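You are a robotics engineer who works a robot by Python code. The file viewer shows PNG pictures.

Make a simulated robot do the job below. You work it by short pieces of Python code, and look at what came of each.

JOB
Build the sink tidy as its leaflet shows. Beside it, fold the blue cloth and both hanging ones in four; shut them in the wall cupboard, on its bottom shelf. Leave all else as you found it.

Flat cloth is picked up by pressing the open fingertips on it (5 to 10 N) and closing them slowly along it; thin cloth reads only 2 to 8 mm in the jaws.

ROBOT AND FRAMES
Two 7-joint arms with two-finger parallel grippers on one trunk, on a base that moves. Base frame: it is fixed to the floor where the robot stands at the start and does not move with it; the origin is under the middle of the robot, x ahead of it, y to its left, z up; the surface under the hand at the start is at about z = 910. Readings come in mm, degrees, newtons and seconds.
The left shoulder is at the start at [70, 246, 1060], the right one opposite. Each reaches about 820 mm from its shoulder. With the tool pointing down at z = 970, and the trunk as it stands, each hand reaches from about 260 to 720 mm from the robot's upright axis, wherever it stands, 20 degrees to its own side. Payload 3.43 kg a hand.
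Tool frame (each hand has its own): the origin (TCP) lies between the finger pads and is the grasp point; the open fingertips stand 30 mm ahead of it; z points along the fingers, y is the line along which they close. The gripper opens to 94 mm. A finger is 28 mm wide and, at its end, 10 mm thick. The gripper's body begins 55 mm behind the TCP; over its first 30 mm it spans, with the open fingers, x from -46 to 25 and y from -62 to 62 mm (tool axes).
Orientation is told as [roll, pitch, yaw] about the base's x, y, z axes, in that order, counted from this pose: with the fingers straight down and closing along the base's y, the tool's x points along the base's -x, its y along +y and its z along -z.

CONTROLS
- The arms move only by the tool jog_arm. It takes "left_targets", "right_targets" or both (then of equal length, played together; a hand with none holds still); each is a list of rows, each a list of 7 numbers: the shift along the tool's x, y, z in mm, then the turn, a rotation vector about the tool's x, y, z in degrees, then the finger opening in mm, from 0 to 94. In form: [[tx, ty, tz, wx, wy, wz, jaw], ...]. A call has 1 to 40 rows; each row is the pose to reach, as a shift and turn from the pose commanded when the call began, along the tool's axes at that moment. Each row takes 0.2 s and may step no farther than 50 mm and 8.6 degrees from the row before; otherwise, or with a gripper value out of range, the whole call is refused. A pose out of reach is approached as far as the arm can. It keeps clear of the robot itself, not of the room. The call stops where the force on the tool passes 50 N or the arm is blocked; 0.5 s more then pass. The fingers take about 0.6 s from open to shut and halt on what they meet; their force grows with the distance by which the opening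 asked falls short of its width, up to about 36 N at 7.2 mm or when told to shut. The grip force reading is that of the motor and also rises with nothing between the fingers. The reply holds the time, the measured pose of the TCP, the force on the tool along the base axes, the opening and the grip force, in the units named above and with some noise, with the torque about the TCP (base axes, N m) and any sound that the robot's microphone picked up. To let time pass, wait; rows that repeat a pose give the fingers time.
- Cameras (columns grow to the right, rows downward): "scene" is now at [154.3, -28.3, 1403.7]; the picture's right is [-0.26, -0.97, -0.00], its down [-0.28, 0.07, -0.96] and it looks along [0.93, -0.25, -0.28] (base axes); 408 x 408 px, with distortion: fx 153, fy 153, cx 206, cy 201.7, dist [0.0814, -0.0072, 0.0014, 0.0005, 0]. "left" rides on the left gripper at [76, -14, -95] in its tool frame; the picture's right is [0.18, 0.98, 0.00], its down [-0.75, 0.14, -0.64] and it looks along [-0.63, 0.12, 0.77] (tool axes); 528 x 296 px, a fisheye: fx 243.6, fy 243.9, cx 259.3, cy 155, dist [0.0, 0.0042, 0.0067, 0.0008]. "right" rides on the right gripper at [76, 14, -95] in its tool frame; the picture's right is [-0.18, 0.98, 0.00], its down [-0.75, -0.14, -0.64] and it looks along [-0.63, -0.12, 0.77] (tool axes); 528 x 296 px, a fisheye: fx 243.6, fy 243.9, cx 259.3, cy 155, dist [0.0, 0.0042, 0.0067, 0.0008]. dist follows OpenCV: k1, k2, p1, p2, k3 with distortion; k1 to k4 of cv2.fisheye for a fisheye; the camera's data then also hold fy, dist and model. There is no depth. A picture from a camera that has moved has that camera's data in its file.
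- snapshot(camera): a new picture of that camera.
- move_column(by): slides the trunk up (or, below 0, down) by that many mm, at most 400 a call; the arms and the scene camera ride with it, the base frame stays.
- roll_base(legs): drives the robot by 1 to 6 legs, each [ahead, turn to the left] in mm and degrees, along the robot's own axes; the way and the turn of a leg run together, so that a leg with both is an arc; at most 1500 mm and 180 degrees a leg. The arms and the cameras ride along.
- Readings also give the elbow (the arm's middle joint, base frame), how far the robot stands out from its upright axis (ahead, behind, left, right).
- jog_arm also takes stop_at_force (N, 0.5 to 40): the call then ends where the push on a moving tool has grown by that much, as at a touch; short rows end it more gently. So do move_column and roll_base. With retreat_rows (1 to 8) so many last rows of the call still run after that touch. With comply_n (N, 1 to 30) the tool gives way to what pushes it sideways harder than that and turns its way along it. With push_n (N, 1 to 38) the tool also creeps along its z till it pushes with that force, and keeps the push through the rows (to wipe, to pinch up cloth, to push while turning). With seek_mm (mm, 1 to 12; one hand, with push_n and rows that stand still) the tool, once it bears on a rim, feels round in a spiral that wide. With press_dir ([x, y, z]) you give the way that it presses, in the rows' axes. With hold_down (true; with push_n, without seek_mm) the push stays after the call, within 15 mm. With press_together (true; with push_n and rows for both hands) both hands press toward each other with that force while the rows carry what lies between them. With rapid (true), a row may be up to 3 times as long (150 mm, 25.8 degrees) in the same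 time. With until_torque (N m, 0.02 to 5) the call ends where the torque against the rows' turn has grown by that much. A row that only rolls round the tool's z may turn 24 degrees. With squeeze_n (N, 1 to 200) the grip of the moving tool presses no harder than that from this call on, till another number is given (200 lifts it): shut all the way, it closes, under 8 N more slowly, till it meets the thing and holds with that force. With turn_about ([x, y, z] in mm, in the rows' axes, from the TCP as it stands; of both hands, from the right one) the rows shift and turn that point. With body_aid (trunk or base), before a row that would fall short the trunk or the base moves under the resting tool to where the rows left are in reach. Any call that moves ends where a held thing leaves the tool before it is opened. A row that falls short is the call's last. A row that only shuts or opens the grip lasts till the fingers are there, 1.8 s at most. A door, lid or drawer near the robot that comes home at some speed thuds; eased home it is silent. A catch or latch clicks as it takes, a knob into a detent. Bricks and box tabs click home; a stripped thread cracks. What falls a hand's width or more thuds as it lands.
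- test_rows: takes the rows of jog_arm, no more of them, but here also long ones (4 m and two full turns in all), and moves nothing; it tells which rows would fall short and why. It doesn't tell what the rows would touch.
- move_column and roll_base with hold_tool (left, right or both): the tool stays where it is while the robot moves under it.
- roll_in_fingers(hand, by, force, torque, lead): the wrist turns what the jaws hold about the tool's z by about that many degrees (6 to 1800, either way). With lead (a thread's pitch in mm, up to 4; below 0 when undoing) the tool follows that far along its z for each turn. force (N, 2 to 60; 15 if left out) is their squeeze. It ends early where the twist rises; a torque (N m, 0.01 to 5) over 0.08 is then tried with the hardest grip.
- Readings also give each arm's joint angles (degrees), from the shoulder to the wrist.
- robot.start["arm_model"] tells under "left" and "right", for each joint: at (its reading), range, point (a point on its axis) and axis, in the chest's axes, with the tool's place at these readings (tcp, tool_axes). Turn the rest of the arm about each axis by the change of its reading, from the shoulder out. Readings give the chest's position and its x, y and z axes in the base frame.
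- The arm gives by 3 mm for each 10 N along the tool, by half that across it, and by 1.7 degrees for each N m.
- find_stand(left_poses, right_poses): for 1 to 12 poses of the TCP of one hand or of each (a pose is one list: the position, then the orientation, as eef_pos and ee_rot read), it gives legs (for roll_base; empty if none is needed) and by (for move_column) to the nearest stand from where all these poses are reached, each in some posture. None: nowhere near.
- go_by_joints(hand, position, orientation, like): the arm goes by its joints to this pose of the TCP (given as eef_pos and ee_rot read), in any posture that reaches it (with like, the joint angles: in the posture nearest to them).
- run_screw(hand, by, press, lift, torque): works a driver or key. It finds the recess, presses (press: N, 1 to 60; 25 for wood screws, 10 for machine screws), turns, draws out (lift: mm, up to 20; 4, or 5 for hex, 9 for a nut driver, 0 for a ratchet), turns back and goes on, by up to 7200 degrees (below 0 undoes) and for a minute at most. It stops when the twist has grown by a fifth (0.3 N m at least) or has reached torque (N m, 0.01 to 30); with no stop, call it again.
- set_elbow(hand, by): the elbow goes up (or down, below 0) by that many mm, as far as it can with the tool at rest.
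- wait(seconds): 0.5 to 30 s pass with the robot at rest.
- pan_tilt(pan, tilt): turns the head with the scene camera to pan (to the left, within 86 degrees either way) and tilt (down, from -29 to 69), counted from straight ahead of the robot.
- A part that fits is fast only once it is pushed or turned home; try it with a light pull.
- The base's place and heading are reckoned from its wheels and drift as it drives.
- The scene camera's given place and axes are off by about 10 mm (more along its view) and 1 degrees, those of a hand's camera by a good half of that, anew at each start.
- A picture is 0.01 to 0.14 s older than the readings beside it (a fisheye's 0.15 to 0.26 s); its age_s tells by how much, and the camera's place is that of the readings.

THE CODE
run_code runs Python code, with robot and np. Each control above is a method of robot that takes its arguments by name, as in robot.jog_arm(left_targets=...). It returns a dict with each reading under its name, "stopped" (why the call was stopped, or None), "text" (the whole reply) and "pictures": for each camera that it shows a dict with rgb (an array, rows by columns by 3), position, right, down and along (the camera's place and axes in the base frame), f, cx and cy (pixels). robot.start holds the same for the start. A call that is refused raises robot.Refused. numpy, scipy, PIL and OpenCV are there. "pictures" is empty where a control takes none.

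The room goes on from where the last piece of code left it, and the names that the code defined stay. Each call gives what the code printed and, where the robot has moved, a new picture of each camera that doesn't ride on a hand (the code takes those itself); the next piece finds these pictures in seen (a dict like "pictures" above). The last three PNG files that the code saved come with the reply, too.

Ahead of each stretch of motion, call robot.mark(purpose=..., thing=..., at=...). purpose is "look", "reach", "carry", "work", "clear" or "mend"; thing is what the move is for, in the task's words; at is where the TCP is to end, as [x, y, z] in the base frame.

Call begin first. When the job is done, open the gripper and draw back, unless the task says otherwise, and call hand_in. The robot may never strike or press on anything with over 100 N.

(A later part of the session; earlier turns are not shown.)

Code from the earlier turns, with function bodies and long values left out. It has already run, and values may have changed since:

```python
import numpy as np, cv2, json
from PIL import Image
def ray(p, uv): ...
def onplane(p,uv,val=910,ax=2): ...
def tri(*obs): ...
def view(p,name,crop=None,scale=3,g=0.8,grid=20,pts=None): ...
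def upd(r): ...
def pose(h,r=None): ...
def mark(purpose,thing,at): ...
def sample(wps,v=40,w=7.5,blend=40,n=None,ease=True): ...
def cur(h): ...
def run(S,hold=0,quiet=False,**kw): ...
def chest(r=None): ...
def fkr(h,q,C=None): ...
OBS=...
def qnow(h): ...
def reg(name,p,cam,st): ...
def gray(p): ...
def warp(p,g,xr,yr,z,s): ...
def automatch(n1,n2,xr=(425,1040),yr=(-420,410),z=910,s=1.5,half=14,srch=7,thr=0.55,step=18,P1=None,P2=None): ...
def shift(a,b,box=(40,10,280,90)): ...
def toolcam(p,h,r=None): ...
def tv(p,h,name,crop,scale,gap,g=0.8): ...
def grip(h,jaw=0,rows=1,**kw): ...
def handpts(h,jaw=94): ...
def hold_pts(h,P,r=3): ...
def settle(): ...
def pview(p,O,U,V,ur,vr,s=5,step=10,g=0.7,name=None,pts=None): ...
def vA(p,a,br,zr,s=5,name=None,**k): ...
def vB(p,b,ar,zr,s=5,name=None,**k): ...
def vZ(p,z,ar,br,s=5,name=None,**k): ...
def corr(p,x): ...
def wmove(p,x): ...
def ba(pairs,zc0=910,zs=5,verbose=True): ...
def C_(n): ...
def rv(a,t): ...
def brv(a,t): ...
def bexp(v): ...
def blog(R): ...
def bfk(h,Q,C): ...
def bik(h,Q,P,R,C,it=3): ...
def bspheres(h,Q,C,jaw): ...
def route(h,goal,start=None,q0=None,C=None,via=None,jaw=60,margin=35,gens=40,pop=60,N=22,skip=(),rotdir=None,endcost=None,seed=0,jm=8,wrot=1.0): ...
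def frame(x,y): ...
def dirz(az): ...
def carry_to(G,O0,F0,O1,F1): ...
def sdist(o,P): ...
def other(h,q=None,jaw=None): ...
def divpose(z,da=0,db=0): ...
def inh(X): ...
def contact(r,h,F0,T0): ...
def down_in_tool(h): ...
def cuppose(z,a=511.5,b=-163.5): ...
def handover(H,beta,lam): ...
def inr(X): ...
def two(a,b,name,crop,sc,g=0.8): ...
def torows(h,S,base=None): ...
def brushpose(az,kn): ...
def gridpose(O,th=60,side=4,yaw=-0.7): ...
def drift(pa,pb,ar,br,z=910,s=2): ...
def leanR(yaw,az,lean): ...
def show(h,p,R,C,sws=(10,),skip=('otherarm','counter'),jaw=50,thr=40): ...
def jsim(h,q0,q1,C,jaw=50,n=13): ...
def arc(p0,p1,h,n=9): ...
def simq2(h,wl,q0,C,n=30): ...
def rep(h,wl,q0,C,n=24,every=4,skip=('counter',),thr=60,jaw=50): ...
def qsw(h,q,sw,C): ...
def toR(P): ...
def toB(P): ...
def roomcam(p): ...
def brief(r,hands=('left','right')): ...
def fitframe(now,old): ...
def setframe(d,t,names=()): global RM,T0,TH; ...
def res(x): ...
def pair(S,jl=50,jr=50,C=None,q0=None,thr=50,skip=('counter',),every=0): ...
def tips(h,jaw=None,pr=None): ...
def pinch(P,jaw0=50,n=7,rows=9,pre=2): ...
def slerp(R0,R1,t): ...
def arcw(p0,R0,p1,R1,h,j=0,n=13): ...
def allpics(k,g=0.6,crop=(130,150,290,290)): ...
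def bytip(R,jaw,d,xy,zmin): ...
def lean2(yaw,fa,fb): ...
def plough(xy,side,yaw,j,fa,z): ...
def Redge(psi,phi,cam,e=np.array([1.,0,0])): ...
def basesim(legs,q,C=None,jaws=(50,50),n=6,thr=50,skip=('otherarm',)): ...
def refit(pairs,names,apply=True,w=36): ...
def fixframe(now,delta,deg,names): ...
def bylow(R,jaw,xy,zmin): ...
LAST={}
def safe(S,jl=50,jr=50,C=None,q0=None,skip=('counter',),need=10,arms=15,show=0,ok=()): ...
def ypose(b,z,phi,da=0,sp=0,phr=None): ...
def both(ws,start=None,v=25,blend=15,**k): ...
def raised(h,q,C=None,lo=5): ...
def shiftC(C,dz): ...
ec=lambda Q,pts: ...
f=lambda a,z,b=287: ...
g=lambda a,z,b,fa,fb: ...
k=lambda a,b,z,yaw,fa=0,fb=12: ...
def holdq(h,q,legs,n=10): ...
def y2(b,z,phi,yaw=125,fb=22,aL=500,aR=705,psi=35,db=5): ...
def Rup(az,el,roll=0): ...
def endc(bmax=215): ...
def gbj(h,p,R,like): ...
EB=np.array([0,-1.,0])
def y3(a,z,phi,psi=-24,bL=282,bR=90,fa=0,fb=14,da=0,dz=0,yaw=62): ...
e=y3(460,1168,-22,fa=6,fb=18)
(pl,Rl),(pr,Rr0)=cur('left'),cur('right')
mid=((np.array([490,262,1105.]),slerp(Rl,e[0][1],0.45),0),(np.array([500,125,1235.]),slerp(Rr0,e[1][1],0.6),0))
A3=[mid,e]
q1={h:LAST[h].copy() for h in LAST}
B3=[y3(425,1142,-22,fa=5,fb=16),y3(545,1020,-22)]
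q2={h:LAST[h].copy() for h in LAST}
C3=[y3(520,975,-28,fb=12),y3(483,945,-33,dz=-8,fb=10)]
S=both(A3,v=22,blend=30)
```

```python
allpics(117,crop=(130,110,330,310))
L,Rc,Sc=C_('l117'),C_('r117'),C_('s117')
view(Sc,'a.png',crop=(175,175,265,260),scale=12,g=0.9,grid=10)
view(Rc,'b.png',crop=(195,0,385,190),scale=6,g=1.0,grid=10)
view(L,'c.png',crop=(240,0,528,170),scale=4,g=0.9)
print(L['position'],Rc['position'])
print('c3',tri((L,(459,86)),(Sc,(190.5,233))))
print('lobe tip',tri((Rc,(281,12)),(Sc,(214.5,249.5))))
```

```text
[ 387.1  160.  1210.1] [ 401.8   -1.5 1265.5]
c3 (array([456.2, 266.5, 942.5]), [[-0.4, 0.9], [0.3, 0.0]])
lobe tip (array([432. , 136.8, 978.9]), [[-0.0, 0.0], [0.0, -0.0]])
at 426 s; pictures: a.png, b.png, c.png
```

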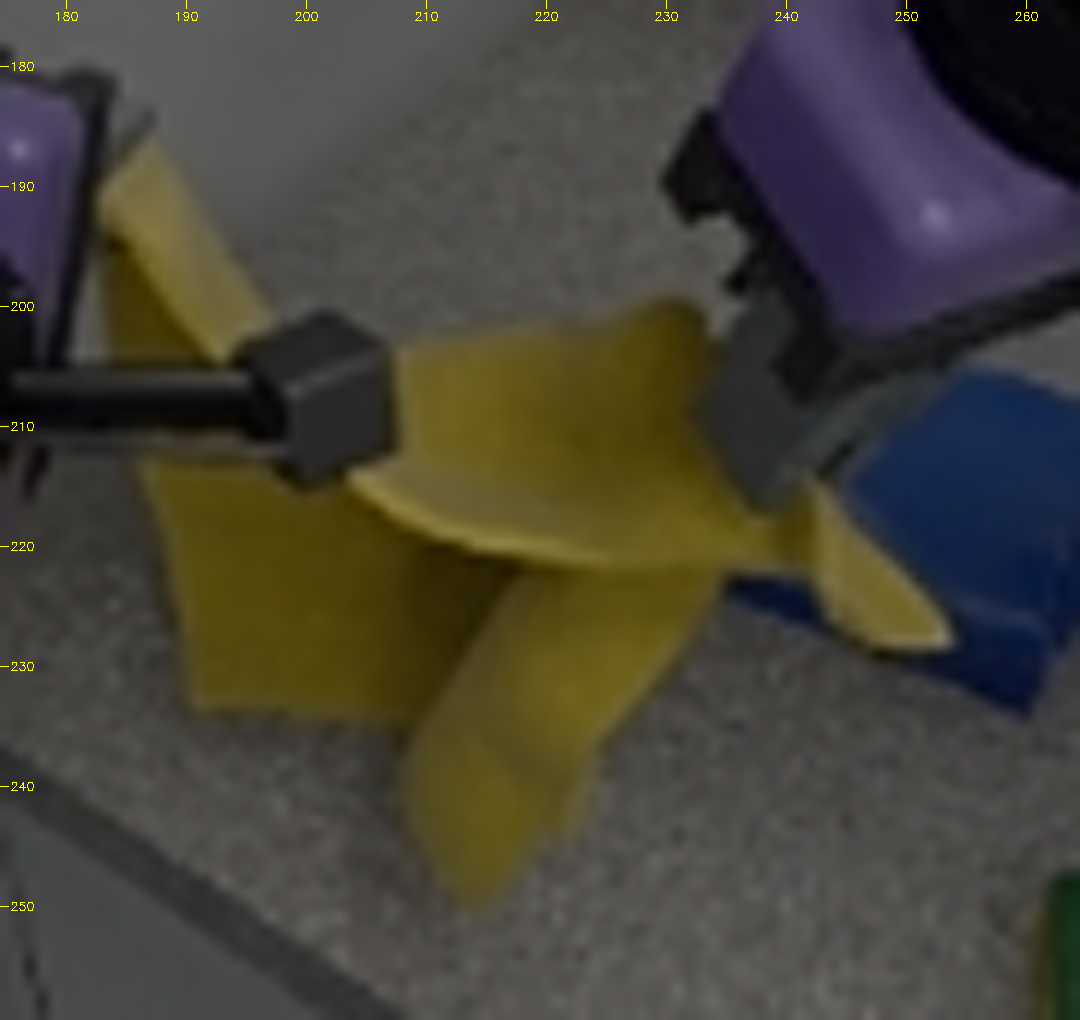

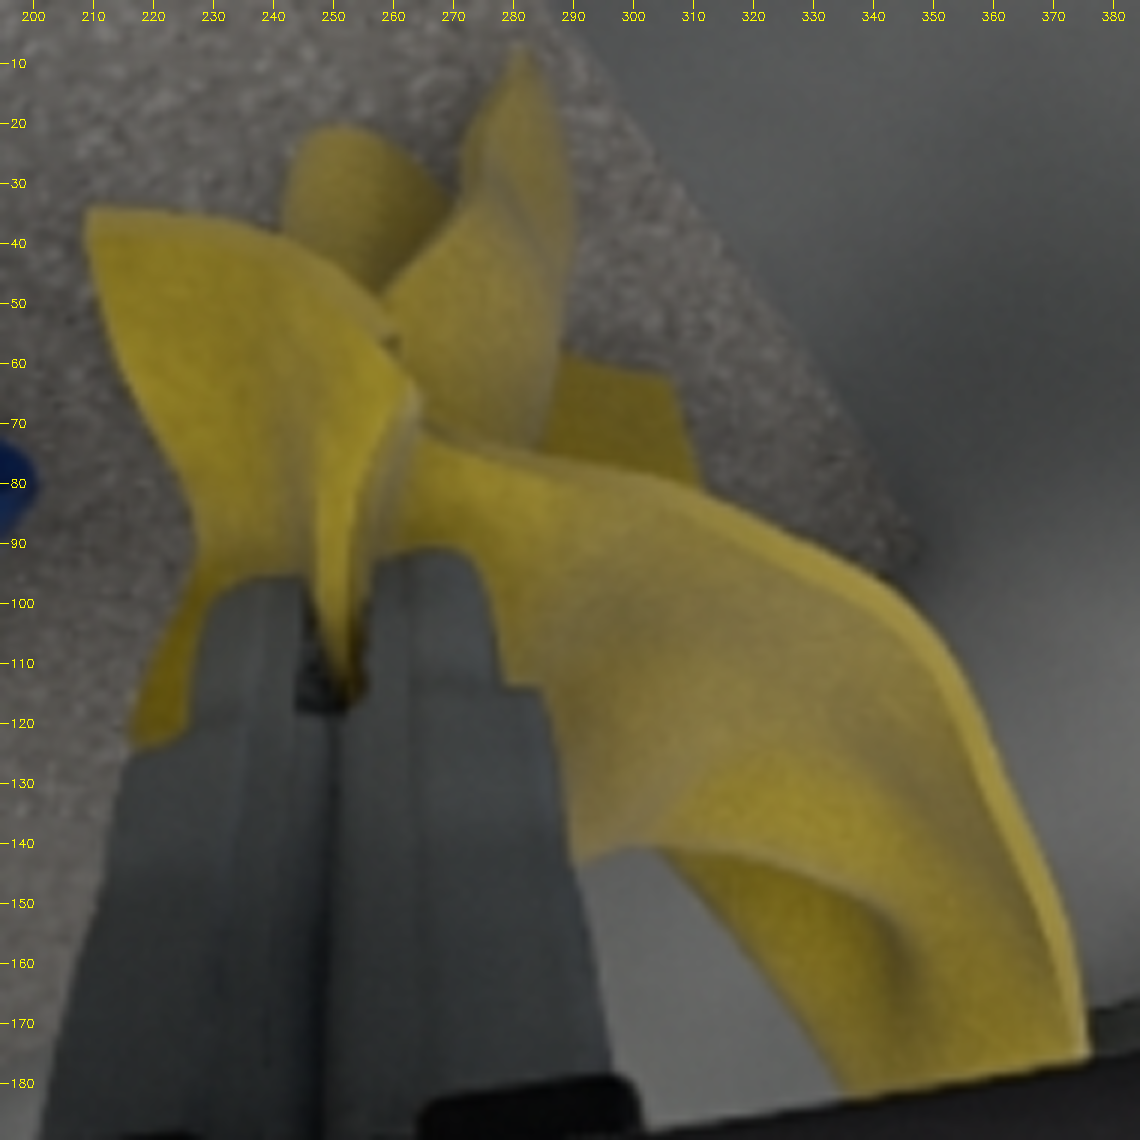

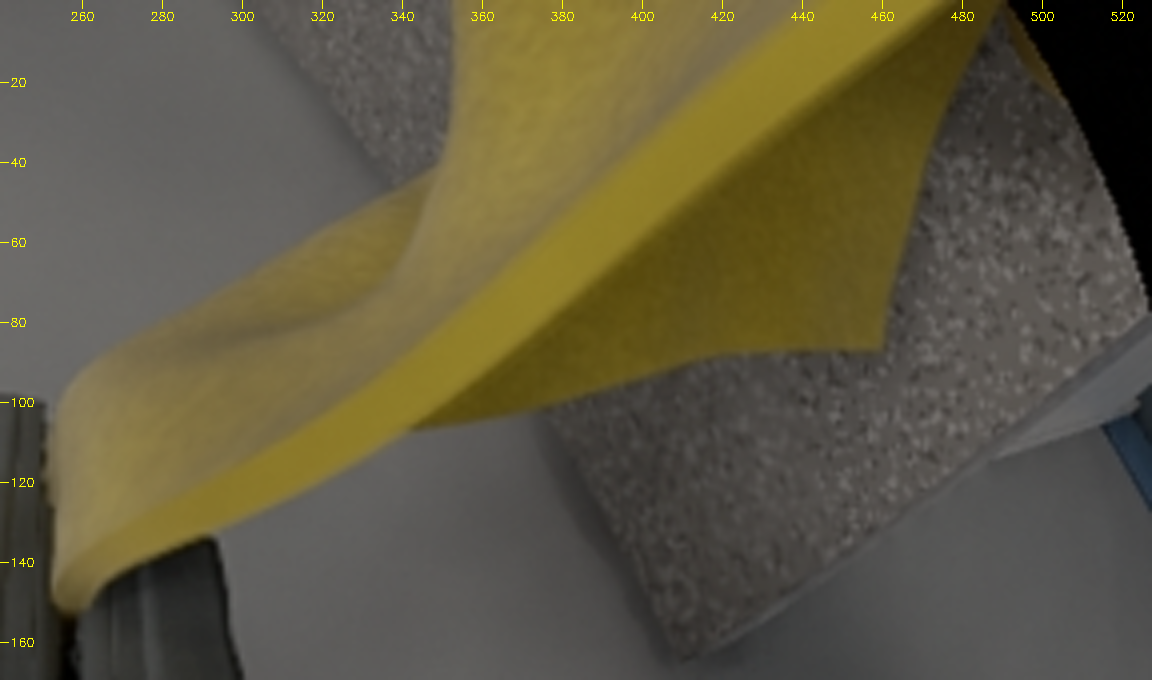

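```python
def y4(a,z,phi,th,psi=-24,bL=282,bR=82,fb=8,da=0,dz=0,yaw=50):
    RL=Redge(psi,phi,1,EB); RR=rv(np.array([0,1.,0]),np.radians(th))@lean2(yaw,0,fb)
    return (np.array([a,bL,z])-30*RL[:,2],RL,0),(np.array([a+da,bR,z+dz])-30*RR[:,2],RR,0)
A4=[y4(460,1170,-26,62,da=6,dz=-8)]
S=both(A4,v=22,w=7)
if safe(S,jl=7,jr=5,show=4):
    r=run(S); 
```

```text
3 [ 435.  270. 1179.] [170, 9, 40, 127, 41, 36, 18] elb [  -7.  211. 1428.]
    7 [ 435.  270. 1181.] [170, 10, 40, 126, 46, 35, 14] elb [  -9.  211. 1428.]
    11 [ 435.  270. 1182.] [170, 10, 40, 125, 50, 35, 10] elb [  -9.  212. 1428.]
left 12 rows, end q [170, 10, 40, 125, 50, 35, 10] elb [  -9.  212. 1428.] err 0.000 {'pink': (37, 'grip', 0)}
    3 [ 469.   80. 1189.] [156, 50, 51, 112, -4, -95, 63] elb [ 515. -297. 1328.]
    7 [ 482.   79. 1182.] [146, 51, 49, 102, 18, -104, 63] elb [ 540. -280. 1301.]
    11 [ 492.   78. 1176.] [137, 52, 48, 96, 35, -112, 66] elb [ 556. -268. 1278.]
right 12 rows, end q [137, 52, 48, 96, 35, -112, 66] elb [ 556. -268. 1278.] err 0.000 {}
  arms apart 45 at 0
   every row is in reach
t 428.7 stopped: None
  left p [ 435.4  269.9 1182.8] rpy [-66.1 -10.3 111.7] F [-2.2  1.7 -0.6] T [-0.11, -0.26, -0.34] gap 6.9 gf 35.9 elb [ -12.  283. 1399.] q [158.  22.  49. 125.  46.  49.  -6.]
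  right p [ 492.    78.2 1175.6] rpy [57.1 31.  62.7] F [-4.  -1.3 -1.7] T [0.11, -0.07, -0.07] gap 4.3 gf 22.3 elb [ 562. -270. 1265.] q [ 133.   54.   54.   96.   32. -112.   69.]
  base [ 81.3 -88.9] hd 43.9 chest z 1148.0
at 429 s; pictures: scene
```

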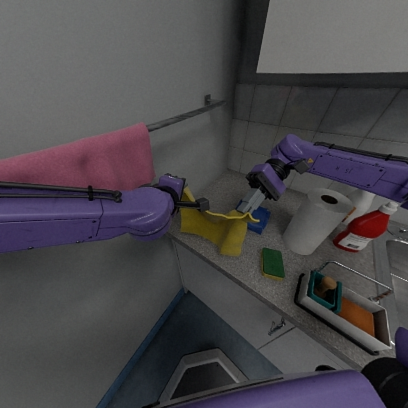

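```python
allpics(118,crop=(130,110,330,310))
view(C_('s118'),'c.png',crop=(165,165,275,270),scale=10,g=0.9,grid=10)
```

```text
at 439 s; pictures: a.png, b.png, c.png
```

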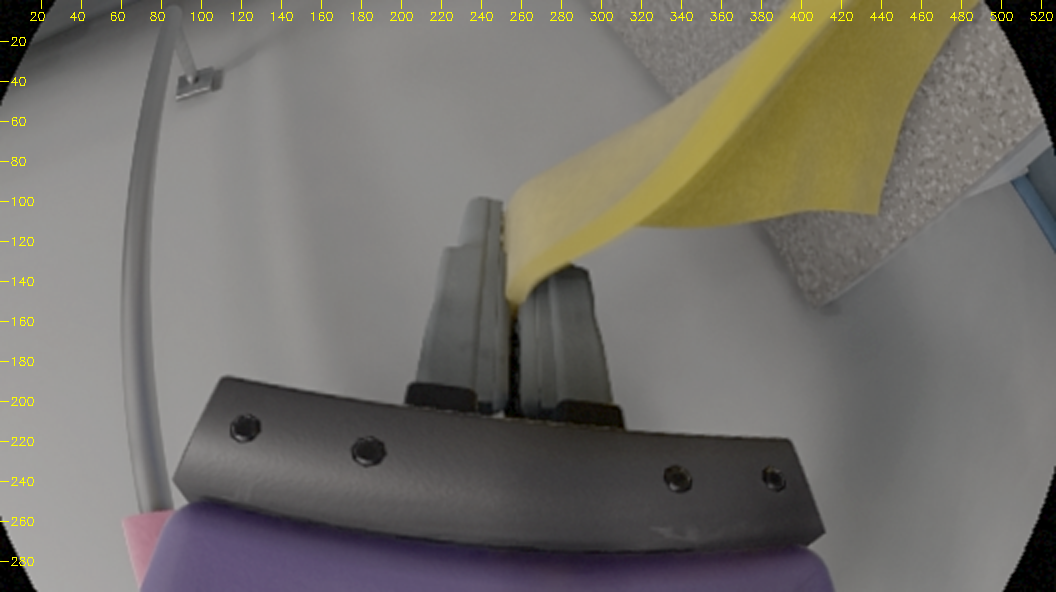

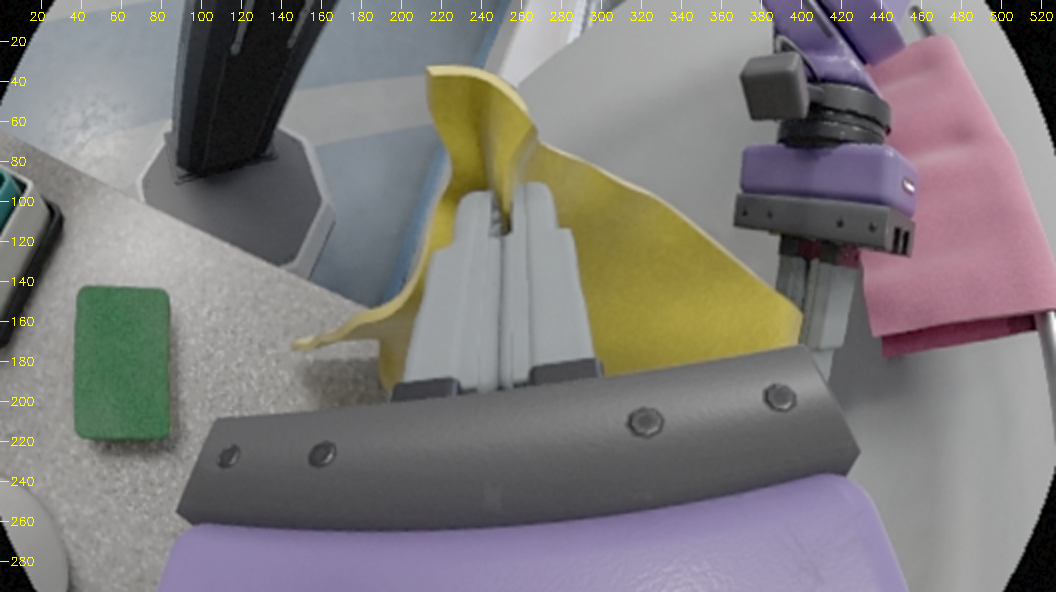

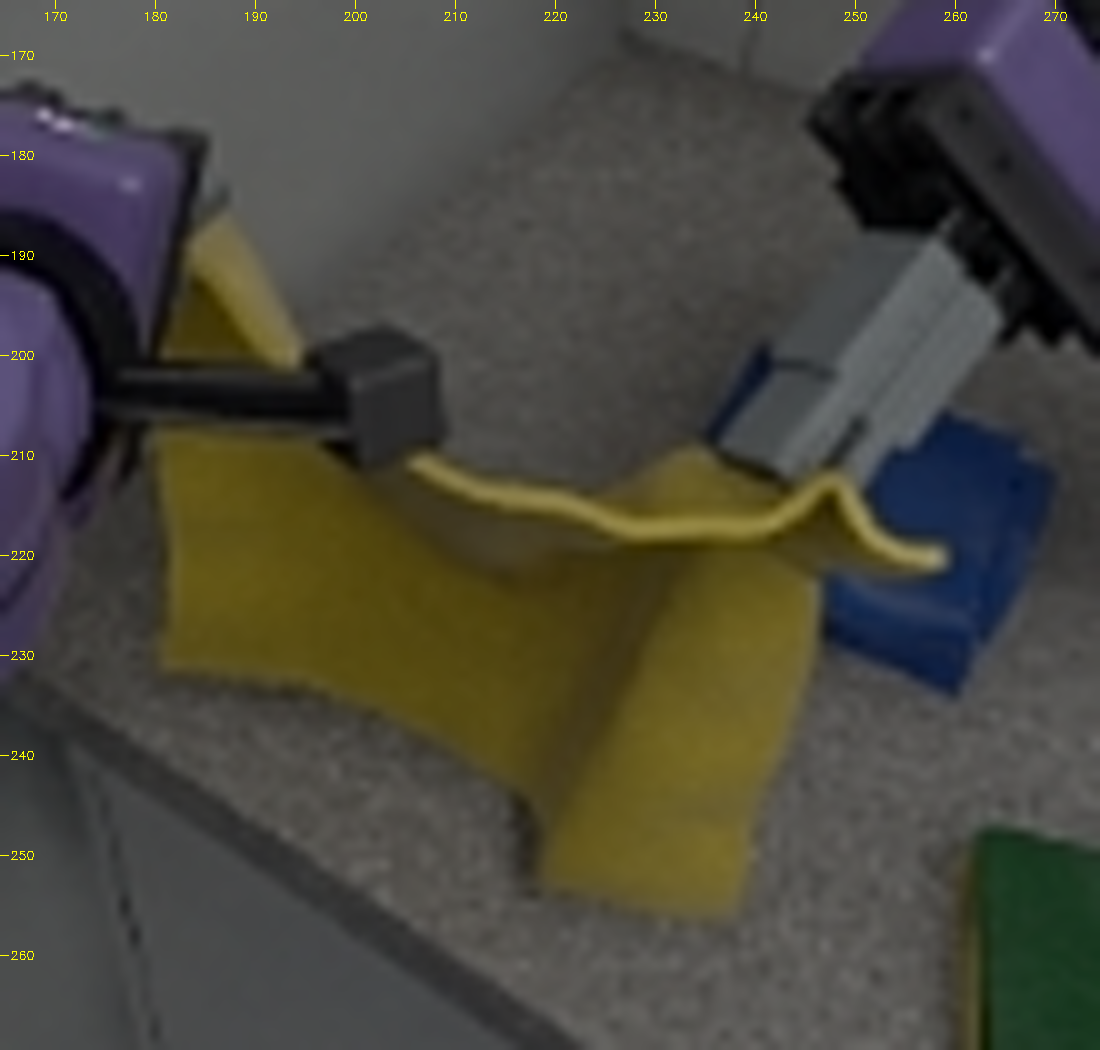

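```python
L,Rc,Sc=C_('l118'),C_('r118'),C_('s118')
print('c3',tri((L,(438,107)),(Sc,(180.5,231.5))))
print('c4',tri((Rc,(146,172)),(Sc,(237.5,256))))
print(onplane(Sc,np.array([(196,233),(217,244),(218.5,253)],float),925))
B4=[y4(440,1150,-26,62,da=6,dz=-8),y4(548,1020,-26,58,da=6,dz=-8)]
for q0 in (np.array(qnow('left')),raised('left',np.array(qnow('left')),lo=5)):
    print(safe(both(B4),jl=7,jr=5,q0={'left':q0,'right':qnow('right')},show=5))
```

```text
c3 (array([441.2, 309.4, 936.2]), [[-0.2, 0.3], [0.1, 0.1]])
c4 (array([477. ,  67.6, 940.8]), [[0.1, 0.1], [0.1, 0.0]])
[[477.7 257.6 925. ]
 [484.1 157.5 925. ]
 [455.4 132.9 925. ]]
  raised left 21 [166, 14, 43, 125, 49, 40, 4] [ -12.  238. 1420.]
    4 [ 466.  270. 1101.] [146, 13, 47, 122, 27, 55, 7] elb [  57.  295. 1373.]
    9 [ 523.  270. 1032.] [132, 3, 46, 109, 19, 57, 12] elb [ 132.  294. 1325.]
left 10 rows, end q [132, 3, 46, 109, 19, 57, 12] elb [ 132.  294. 1325.] err 0.000 {'pink': (-22, 'upper', 9), 'rail': (-11, 'upper', 7)}
    4 [ 522.   78. 1096.] [125, 54, 50, 94, 25, -109, 58] elb [ 573. -261. 1242.]
    9 [ 579.   78. 1028.] [116, 50, 49, 81, 23, -113, 50] elb [ 583. -232. 1219.]
right 10 rows, end q [116, 50, 49, 81, 23, -113, 50] elb [ 583. -232. 1219.] err 0.000 {'roll': (-32, 'fore', 9)}
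  arms apart 87 at 9
False
    4 [ 466.  270. 1101.] [152, 7, 43, 122, 29, 49, 17] elb [  61.  259. 1393.]
    9 [ 523.  270. 1032.] [137, -3, 41, 109, 21, 52, 21] elb [ 138.  262. 1343.]
left 10 rows, end q [137, -3, 41, 109, 21, 52, 21] elb [ 138.  262. 1343.] err 0.000 {'pink': (6, 'upper', 9), 'rail': (21, 'upper', 8)}
    4 [ 522.   78. 1096.] [125, 54, 50, 94, 25, -109, 58] elb [ 573. -261. 1242.]
    9 [ 579.   78. 1028.] [116, 50, 49, 81, 23, -113, 50] elb [ 583. -232. 1219.]
right 10 rows, end q [116, 50, 49, 81, 23, -113, 50] elb [ 583. -232. 1219.] err 0.000 {'roll': (-32, 'fore', 9)}
  arms apart 87 at 9
False
at 439 s; pictures: none, as the robot has not moved
```

```python
def holdcol(h,q,dz,n=8):
    C=chest(); p,R=fkr(h,q,C)[:2]; qq=np.array(q,float)[None]
    for i in range(1,n+1):
        Ci=shiftC(C,dz*i/n)
        for _ in range(2): qq,e=bik(h,qq,p[None],R[None],Ci)
    return qq[0],Ci
st=tuple((pose(h)[0],pose(h)[1],0) for h in ('left','right'))
def seq(psi,phi):
    B4=[y4(436,1163,-26,60,da=4,dz=-8,bL=278,bR=78,psi=-28),y4(500,1092,phi,48,da=4,dz=-8,bL=274,bR=74,psi=psi),y4(558,1025,phi,25,da=4,dz=-8,bL=274,bR=74,psi=psi)]
    C4=[y4(530,978,-26,8,bL=274,bR=76,psi=psi,dz=-6),y4(495,945,-33,0,bL=274,bR=78,psi=psi,dz=-8,fb=10,yaw=58)]
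    return B4,C4
for dz in (0,95):
  for psi,phi in ((-36,-15),):
    print('=====',dz,psi,phi)
    B4,C4=seq(psi,phi)
    q0={h:holdcol(h,qnow(h),dz)[0] for h in ('left','right')}; C=shiftC(chest(),dz)
    print(safe(both(B4,start=st),jl=7,jr=5,q0=q0,C=C)); q2={h:LAST[h].copy() for h in LAST}
    print(safe(both(C4,start=B4[-1]),jl=7,jr=5,q0=q2,C=C))
```

```text
===== 0 -36 -15
left 10 rows, end q [133, -13, 42, 104, 17, 76, 22] elb [ 177.  228. 1320.] err 0.000 {'pink': (35, 'upper', 6)}
right 10 rows, end q [133, 55, 47, 101, -14, -94, 54] elb [ 564. -277. 1258.] err 0.000 {'roll': (39, 'fore', 9)}
  arms apart 50 at 7
True
left 7 rows, end q [132, -12, 40, 112, 26, 71, 14] elb [ 176.  237. 1317.] err 0.000 {'pink': (30, 'upper', 6)}
right 7 rows, end q [136, 52, 43, 130, -58, -68, 69] elb [ 559. -267. 1274.] err 0.000 {'roll': (40, 'fore', 0)}
  arms apart 16 at 6
True
===== 95 -36 -15
left 10 rows, end q [117, -17, 37, 97, 6, 84, 24] elb [ 214.  240. 1343.] err 0.000 {'pink': (26, 'upper', 7), 'rail': (43, 'upper', 7)}
right 10 rows, end q [124, 54, 42, 102, -23, -79, 44] elb [ 575. -262. 1330.] err 0.000 {}
  arms apart 50 at 7
True
left 7 rows, end q [114, -16, 35, 103, 14, 79, 16] elb [ 214.  251. 1332.] err 0.000 {'pink': (16, 'upper', 6), 'rail': (33, 'upper', 6)}
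right 7 rows, end q [128, 42, 32, 127, -76, -49, 71] elb [ 567. -214. 1362.] err 0.000 {}
  arms apart 16 at 6
True
at 439 s; pictures: none, as the robot has not moved
```

```python
B4=[y4(436,1163,-24,60,da=4,dz=-8,bL=278,bR=78,psi=-31),y4(500,1092,-15,44,da=4,dz=-8,bL=274,bR=74,psi=-39),y4(558,1025,-13,20,da=4,dz=-8,bL=274,bR=74,psi=-39)]
S=both(B4,v=20,blend=12)
if safe(S,jl=7,jr=5):
    mark('work','yellow cloth',B4[-1][0][0])
    r=run(S); allpics(119,crop=(130,110,330,310))
    view(C_('s119'),'c.png',crop=(165,165,275,280),scale=10,g=0.9,grid=10)
```

```text
left 13 rows, end q [133, -17, 41, 102, 19, 79, 24] elb [ 185.  211. 1318.] err 0.000 {'pink': (38, 'finger', 0)}
right 13 rows, end q [135, 56, 47, 104, -19, -91, 56] elb [ 561. -281. 1262.] err 0.000 {}
  arms apart 42 at 9
   every row is in reach
t 442.4 stopped: None
  left p [ 534.8  255.1 1030. ] rpy [-79.6  -8.1 128.3] F [-3.6  1.7 -0.6] T [-0.06, -0.21, -0.5] gap 6.9 gf 36.2 elb [ 183.  241. 1306.] q [128. -12.  45. 102.  14.  84.  17.]
  right p [ 572.1   70.  1045.5] rpy [20.6  7.1 49.7] F [-1.  -0.5 -0.8] T [0.1, -0.04, -0.03] gap 4.3 gf 22.2 elb [ 559. -280. 1268.] q [136.  55.  45. 104. -18. -91.  55.]
  base [ 81.3 -88.9] hd 43.9 chest z 1148.8
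at 455 s; pictures: scene, a.png, b.png, c.png
```

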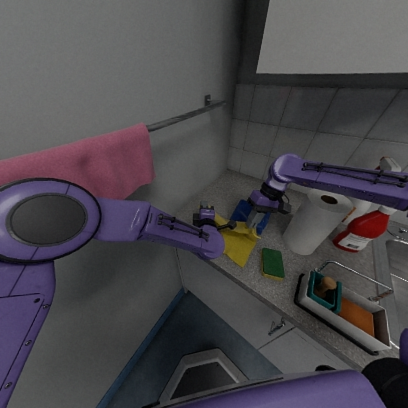

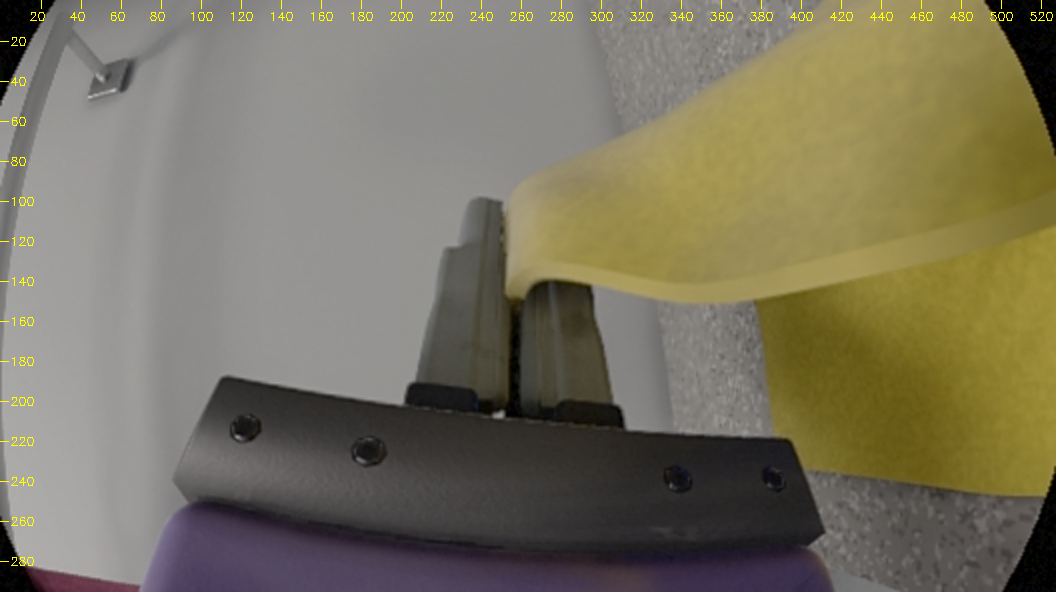

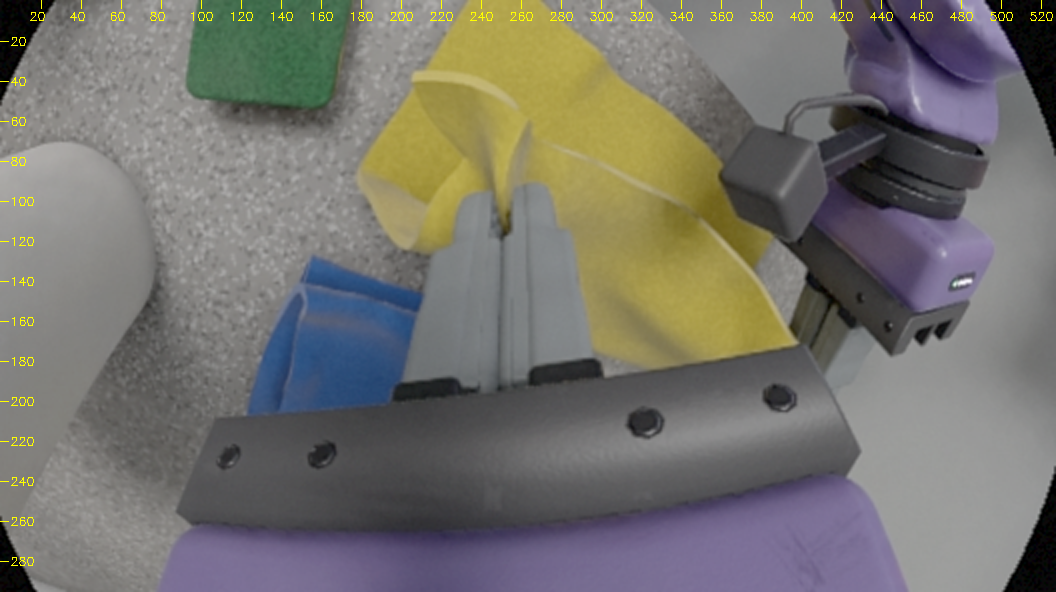

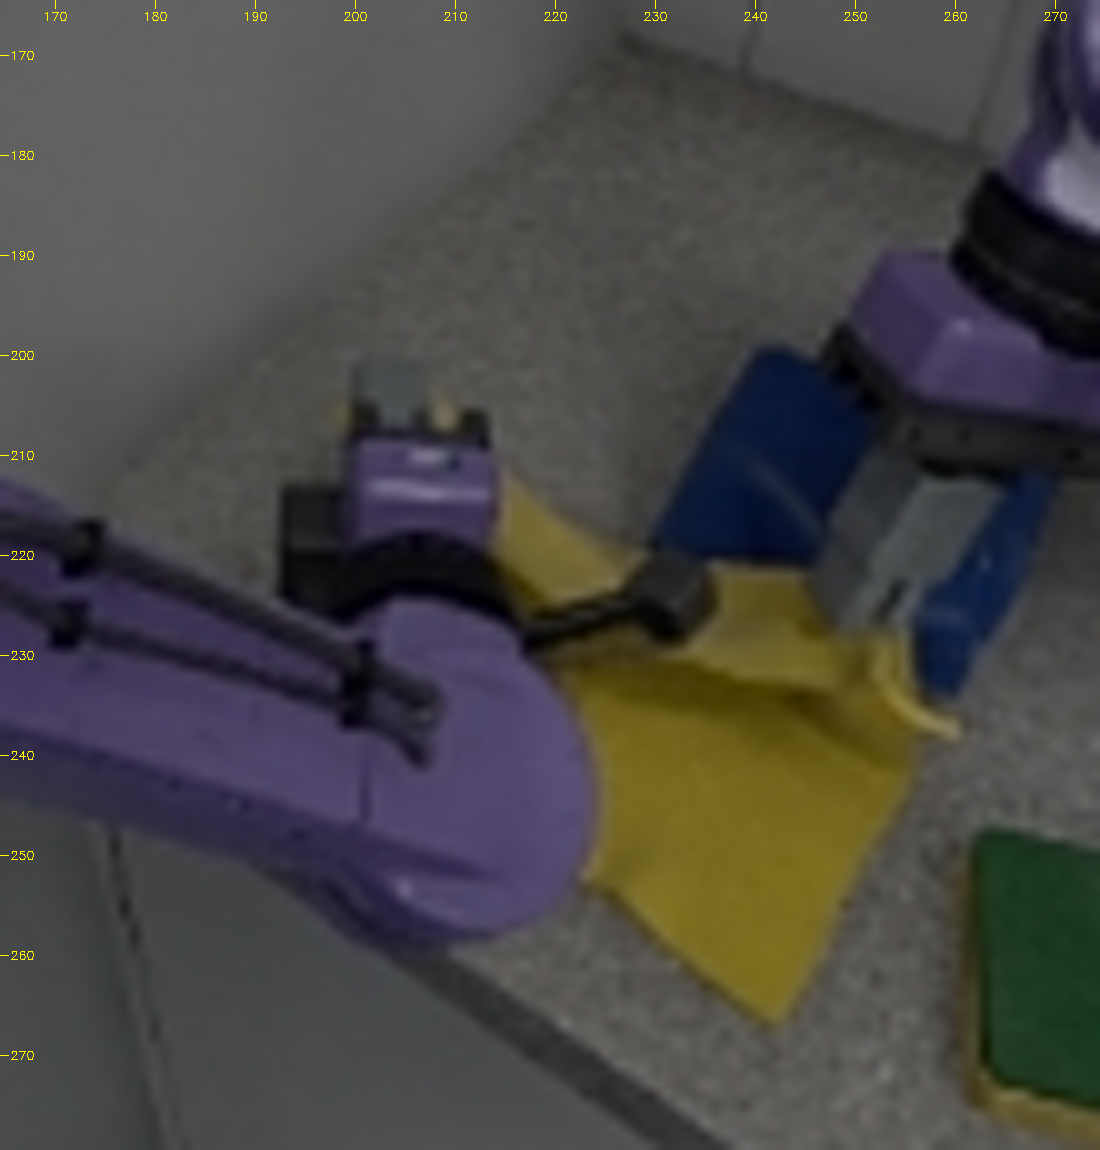

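```python
L,Rc,Sc=C_('l119'),C_('r119'),C_('s119')
print('S',onplane(Sc,np.array([(242,267),(223,252.5),(256,242)],float),913))
print('L side',onplane(L,np.array([(377,150),(386,216)],float),913),'free',onplane(L,np.array([(403,235),(460,243),(519,247)],float),913))
print('R',onplane(Rc,np.array([(232,2),(206,50),(180,85),(270,2),(305,35),(350,70),(385,118)],float),913))
p,R=pose('right'); X,e=tri((Rc,(206,37)),(Sc,(260.5,238))); print('c2',X,e,R.T@(X-p))
p,R=pose('left'); d=R.T@ray(L,(256,147))[0]; o=R.T@(L['position']-p); print('left edge entry',o+d*(14-o[0])/d[0])
```

```text
S [[464.9  40.7 913. ]
 [473.4 123.2 913. ]
 [589.5  38.4 913. ]]
L side [[537.2 310.6 913. ]
 [478.5 310.6 913. ]] free [[463.4 289.3 913. ]
 [463.1 231.2 913. ]
 [464.2 189.9 913. ]]
R [[491.6  36.2 913. ]
 [543.8  42.1 913. ]
 [584.9  38.5 913. ]
 [468.5  66.3 913. ]
 [471.6 117.9 913. ]
 [464.1 193.3 913. ]
 [472.8 299.  913. ]]
c2 [ 540.3   24.5 1013.2] [[-0.8, -0.6], [-0.2, -0.1]] [ 50.8 -18.5  34.5]
left edge entry [ 14.   -1.4 -13.5]
at 455 s; pictures: none, as the robot has not moved
```

```python
C4=[y4(535,982,-24,10,bL=280,bR=76,psi=-36,dz=-6,da=4,yaw=50),y4(491,945,-32,4,bL=284,bR=79,psi=-33,dz=-10,da=6,fb=12,yaw=52)]
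S=both(C4,v=18,blend=12)
if safe(S,jl=7,jr=5,arms=12):
    mark('work','yellow cloth',C4[-1][0][0])
    r=run(S); allpics(120,crop=(130,110,330,310))
    view(C_('s120'),'c.png',crop=(165,180,275,290),scale=10,g=0.9,grid=10)
```

```text
left 8 rows, end q [128, -4, 41, 114, 18, 73, 11] elb [ 162.  277. 1307.] err 0.000 {'pink': (-10, 'upper', 7), 'rail': (8, 'upper', 7)}
right 8 rows, end q [137, 54, 40, 129, -56, -64, 69] elb [ 559. -277. 1270.] err 0.000 {}
  arms apart 32 at 7
   every row is in reach
at 456 s; pictures: scene
```

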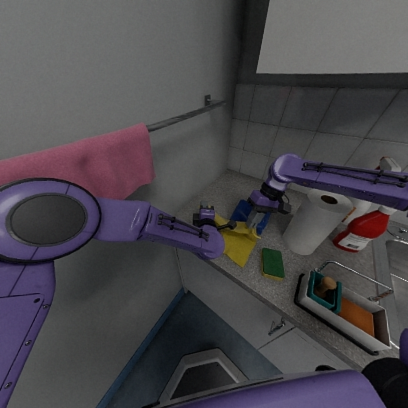

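```python
mark('work','yellow cloth',C4[-1][0][0])
r=robot.set_elbow(hand='left',by=40); upd(r); brief(r,('left',))
C4=[y4(535,982,-22,10,bL=280,bR=76,psi=-38,dz=-6,da=4,yaw=50),y4(491,945,-31,4,bL=284,bR=79,psi=-36,dz=-10,da=6,fb=13,yaw=52)]
S=both(C4,v=18,blend=12)
if safe(S,jl=7,jr=5,arms=12,need=20):
    r=run(S); allpics(120,crop=(130,110,330,310))
    view(C_('s120'),'c.png',crop=(165,180,275,290),scale=10,g=0.9,grid=10)
```

```text
t 456.8 stopped: None
  left p [ 535.3  254.4 1029.8] rpy [-79.6  -8.1 128.2] F [-3.7  1.6 -1.3] T [-0.01, -0.26, -0.51] gap 6.9 gf 36.1 elb [ 183.  230. 1310.] q [130. -14.  43. 102.  16.  82.  19.]
  >> left hand out of reach, approached as far as the arm can: row 1
  base [ 81.3 -88.9] hd 43.9 chest z 1147.1
left 8 rows, end q [129, -9, 40, 113, 20, 75, 14] elb [ 171.  255. 1310.] err 0.000 {'pink': (12, 'upper', 7), 'rail': (30, 'upper', 7)}
right 8 rows, end q [137, 55, 40, 129, -56, -64, 69] elb [ 559. -282. 1266.] err 0.000 {}
  arms apart 32 at 7
   every row is in reach
at 458 s; pictures: scene
```

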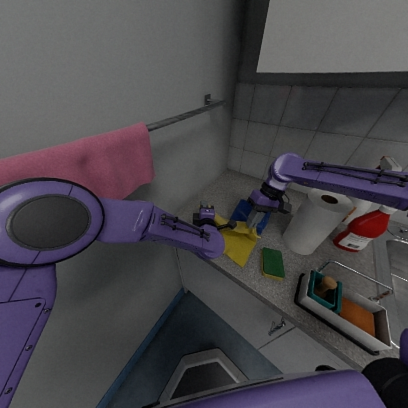

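```python
C4=[y4(535,982,-20,10,bL=279,bR=76,psi=-42,dz=-6,da=4,yaw=52),y4(491,946,-28,4,bL=283,bR=79,psi=-42,dz=-10,da=6,fb=14,yaw=56)]
S=both(C4,v=18,blend=12)
if safe(S,jl=7,jr=5,arms=12,need=10,skip=()):
    r=run(S); allpics(120,crop=(130,110,330,310))
    view(C_('s120'),'c.png',crop=(165,180,275,290),scale=10,g=0.9,grid=10)
```

```text
left 8 rows, end q [129, -14, 40, 111, 22, 82, 14] elb [ 188.  234. 1302.] err 0.000 {'counter': (12, 'grip', 6), 'pink': (33, 'upper', 7)}
right 8 rows, end q [137, 56, 41, 130, -58, -64, 66] elb [ 560. -287. 1261.] err 0.000 {'counter': (24, 'finger', 7)}
  arms apart 32 at 7
   every row is in reach
t 464.4 stopped: None
  left p [471.6 263.1 956.6] rpy [-68.6 -18.2 128.7] F [-3.2  1.  -1.2] T [0.0, -0.38, -0.43] gap 6.9 gf 36.8 elb [ 184.  260. 1289.] q [124. -10.  43. 110.  17.  88.   8.]
  right p [499.   71.7 964.5] rpy [11.2 -9.5 54.7] F [-0.6 -0.6  0.6] T [0.09, -0.04, -0.08] gap 4.3 gf 23.2 elb [ 561. -288. 1260.] q [136.  57.  41. 130. -59. -64.  66.]
  base [ 81.3 -88.9] hd 43.9 chest z 1148.0
at 464 s; pictures: scene, a.png, b.png, c.png
```

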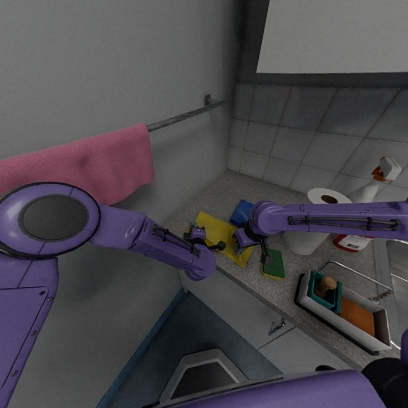

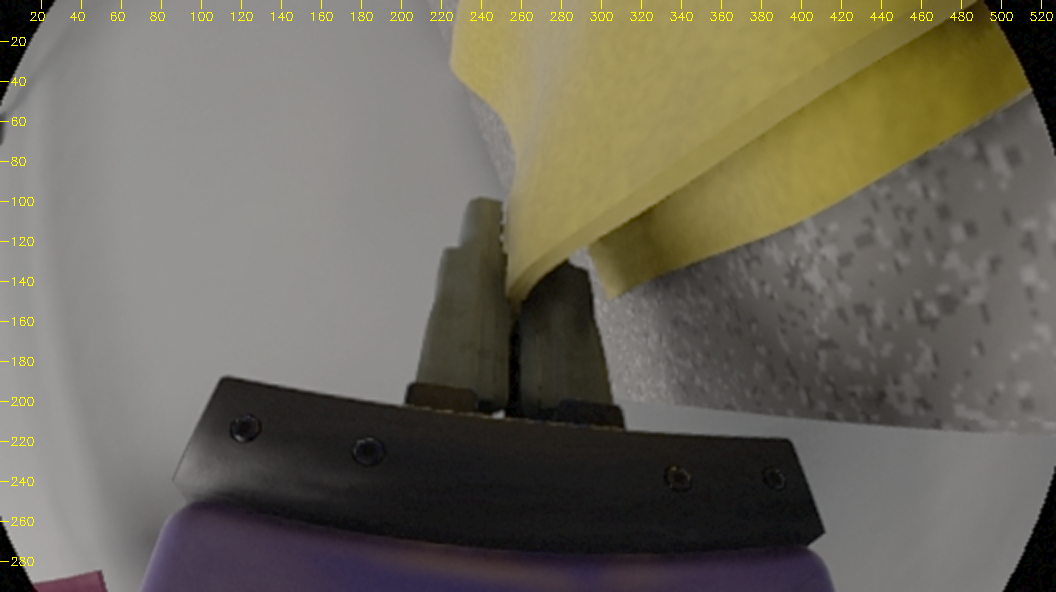

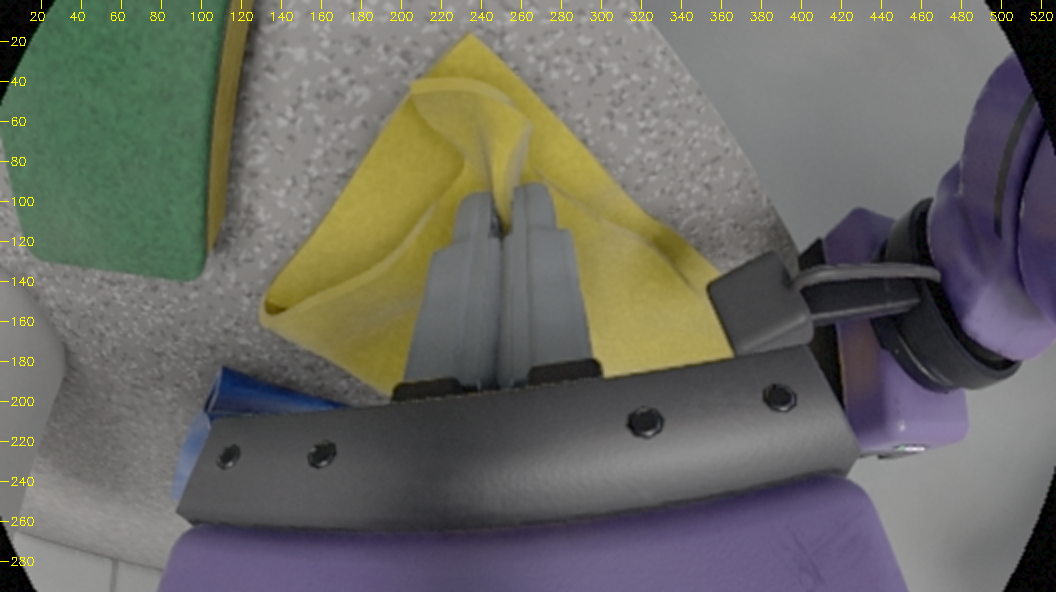

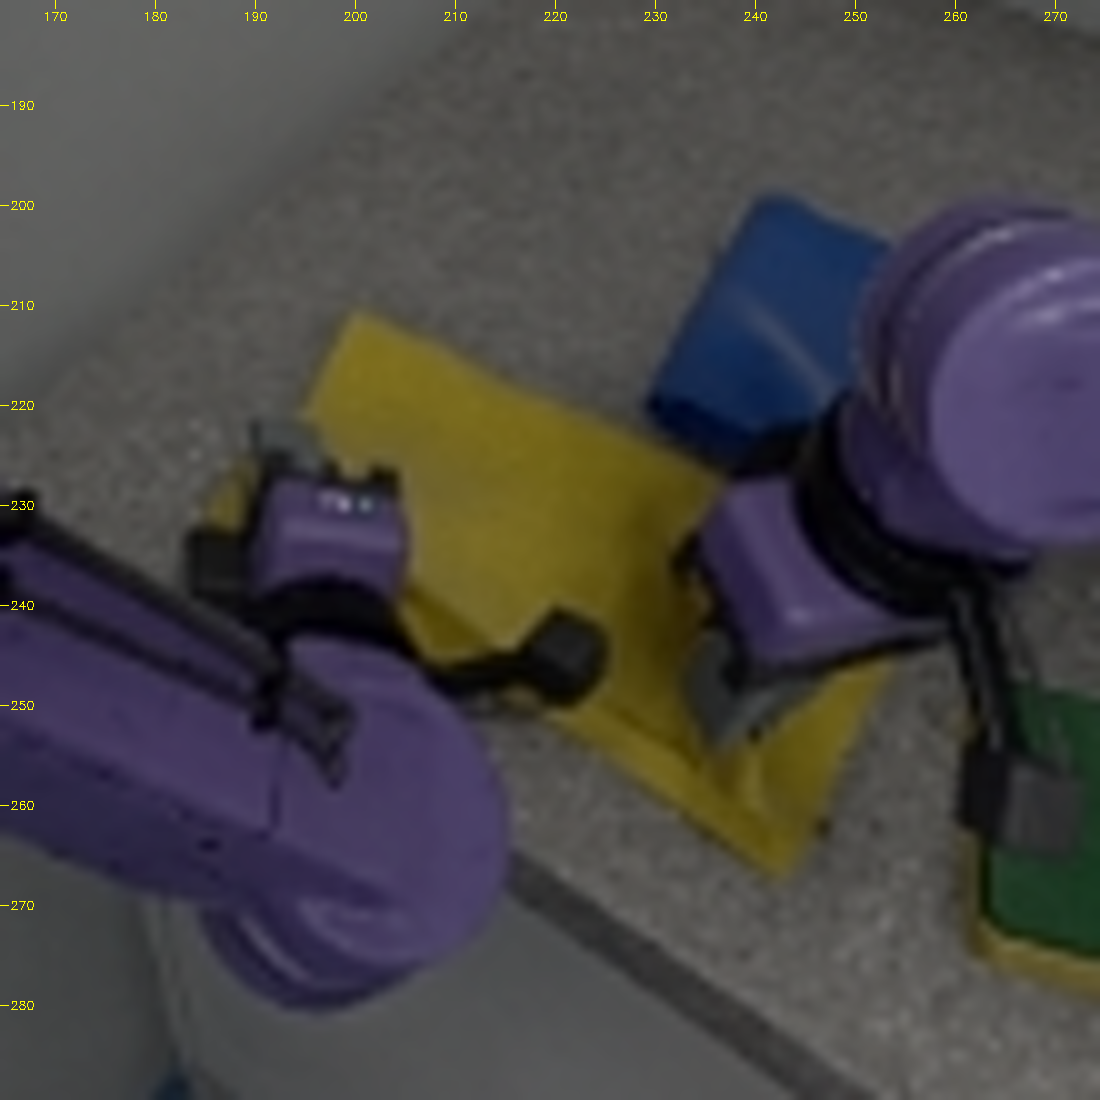

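```python
L,Rc,Sc=C_('l120'),C_('r120'),C_('s120')
print('S fold',onplane(Sc,np.array([(200.5,210.5),(215,217.5),(229,223)],float),921),'c4',onplane(Sc,np.array([(242.5,267.5)],float),913))
print('R fold',onplane(Rc,np.array([(130,158),(160,175),(193,196)],float),919),'c4',onplane(Rc,np.array([(235,16),(300,88)],float),913))
print('L fold',onplane(L,np.array([(225,30)],float),920),'c3',onplane(L,np.array([(306,148),(400,110),(514,45)],float),912))
p,R=pose('right'); print('c2',p+R@[51,-18.5,34.5])
print(tri((L,(400,50)),(Sc,(209,241))))
```

```text
S fold [[596.3 323.  921. ]
 [598.5 240.3 921. ]
 [606.7 171.2 921. ]] c4 [[463.9  38.4 913. ]]
R fold [[587.7  37.9 919. ]
 [592.7  67.2 919. ]
 [603.4 107.2 919. ]] c4 [[464.4  35.7 913. ]
 [471.  103.6 913. ]]
L fold [[626.  380.1 920. ]] c3 [[464.9 310.2 912. ]
 [463.  206.4 912. ]
 [465.5 159.8 912. ]]
c2 [482.8  29.1 919.2]
(array([481.4, 194. , 913.9]), [[-4.8, -2.3], [-0.0, 0.4]])
at 464 s; pictures: none, as the robot has not moved
```

```python
(pl,Rl),(pr,Rr_)=cur('left'),cur('right')
RLw=Redge(38,-18,1); pLw=np.array([365,160,1060.])
S1={'left':[(pl,Rl,18),(pl,Rl,18)]+[(pl-Rl[:,2]*d+[0,0,e],Rl,18) for d,e in ((10,0),(25,0),(45,2),(62,8))],
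   'right':[(pr,Rr_,22),(pr+[-2,0,0],Rr_,34)]+[(pr+[-3,0,d],Rr_,36) for d in (6,20,40,62)]}
Rv=lean2(0,8,-8); pv=bylow(Rv,40,(531,275),1000)
W2={'left':[S1['left'][-1],(pLw,RLw,30)],'right':[S1['right'][-1],(np.array([520,150,1060.]),slerp(Rr_,Rv,.5),40),(pv,Rv,40)]}
N=max(len(sample(x,32,7.5,30)) for x in W2.values())
nL=N-3
S={'left':S1['left']+sample(W2['left'],32,7.5,30,n=nL)+[W2['left'][-1]]*(N-nL),'right':S1['right']+sample(W2['right'],32,7.5,30,n=N)}
if safe(S,jl=20,jr=40,skip=(),need=6,arms=12):
    mark('clear','yellow cloth',pv)
    r=run(S); allpics(121,crop=(150,170,300,300))
    Image.fromarray(np.hstack([vZ(C_(n),916,(430,640),(10,350),s=2.6,g=0.7) for n in ('r121','s121')])).save('a.png')
```

```text
left 16 rows, end q [140, -9, 66, 131, 23, 120, 27] elb [ 148.  218. 1356.] err 0.000 {'counter': (12, 'grip', 1), 'pink': (7, 'upper', 0), 'rail': (31, 'upper', 1)}
right 16 rows, end q [126, -4, 41, 63, -12, -95, 115] elb [ 451.  -18. 1299.] err 0.000 {'counter': (20, 'finger', 1), 'pink': (19, 'wrist', 15)}
  arms apart 12 at 2
   every row is in reach
t 473.1 stopped: None
  left p [ 365.1  159.8 1059.6] rpy [-75.9  10.8 143.6] F [-2.9  1.5 -0.8] T [-0.02, -0.23, -0.46] gap 31.2 gf 0.1 elb [ 148.  216. 1356.] q [140. -10.  66. 131.  23. 120.  27.]
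  right p [ 527.   279.3 1034.7] rpy [-8.1 -7.7  0.8] F [-0.1  0.2  0.4] T [-0.03, -0.05, 0.01] gap 39.2 gf 0.0 elb [ 451.  -17. 1298.] q [126.  -4.  41.  63. -12. -96. 115.]
  base [ 81.3 -88.9] hd 43.9 chest z 1148.1
at 473 s; pictures: scene, b.png, c.png, a.png
```

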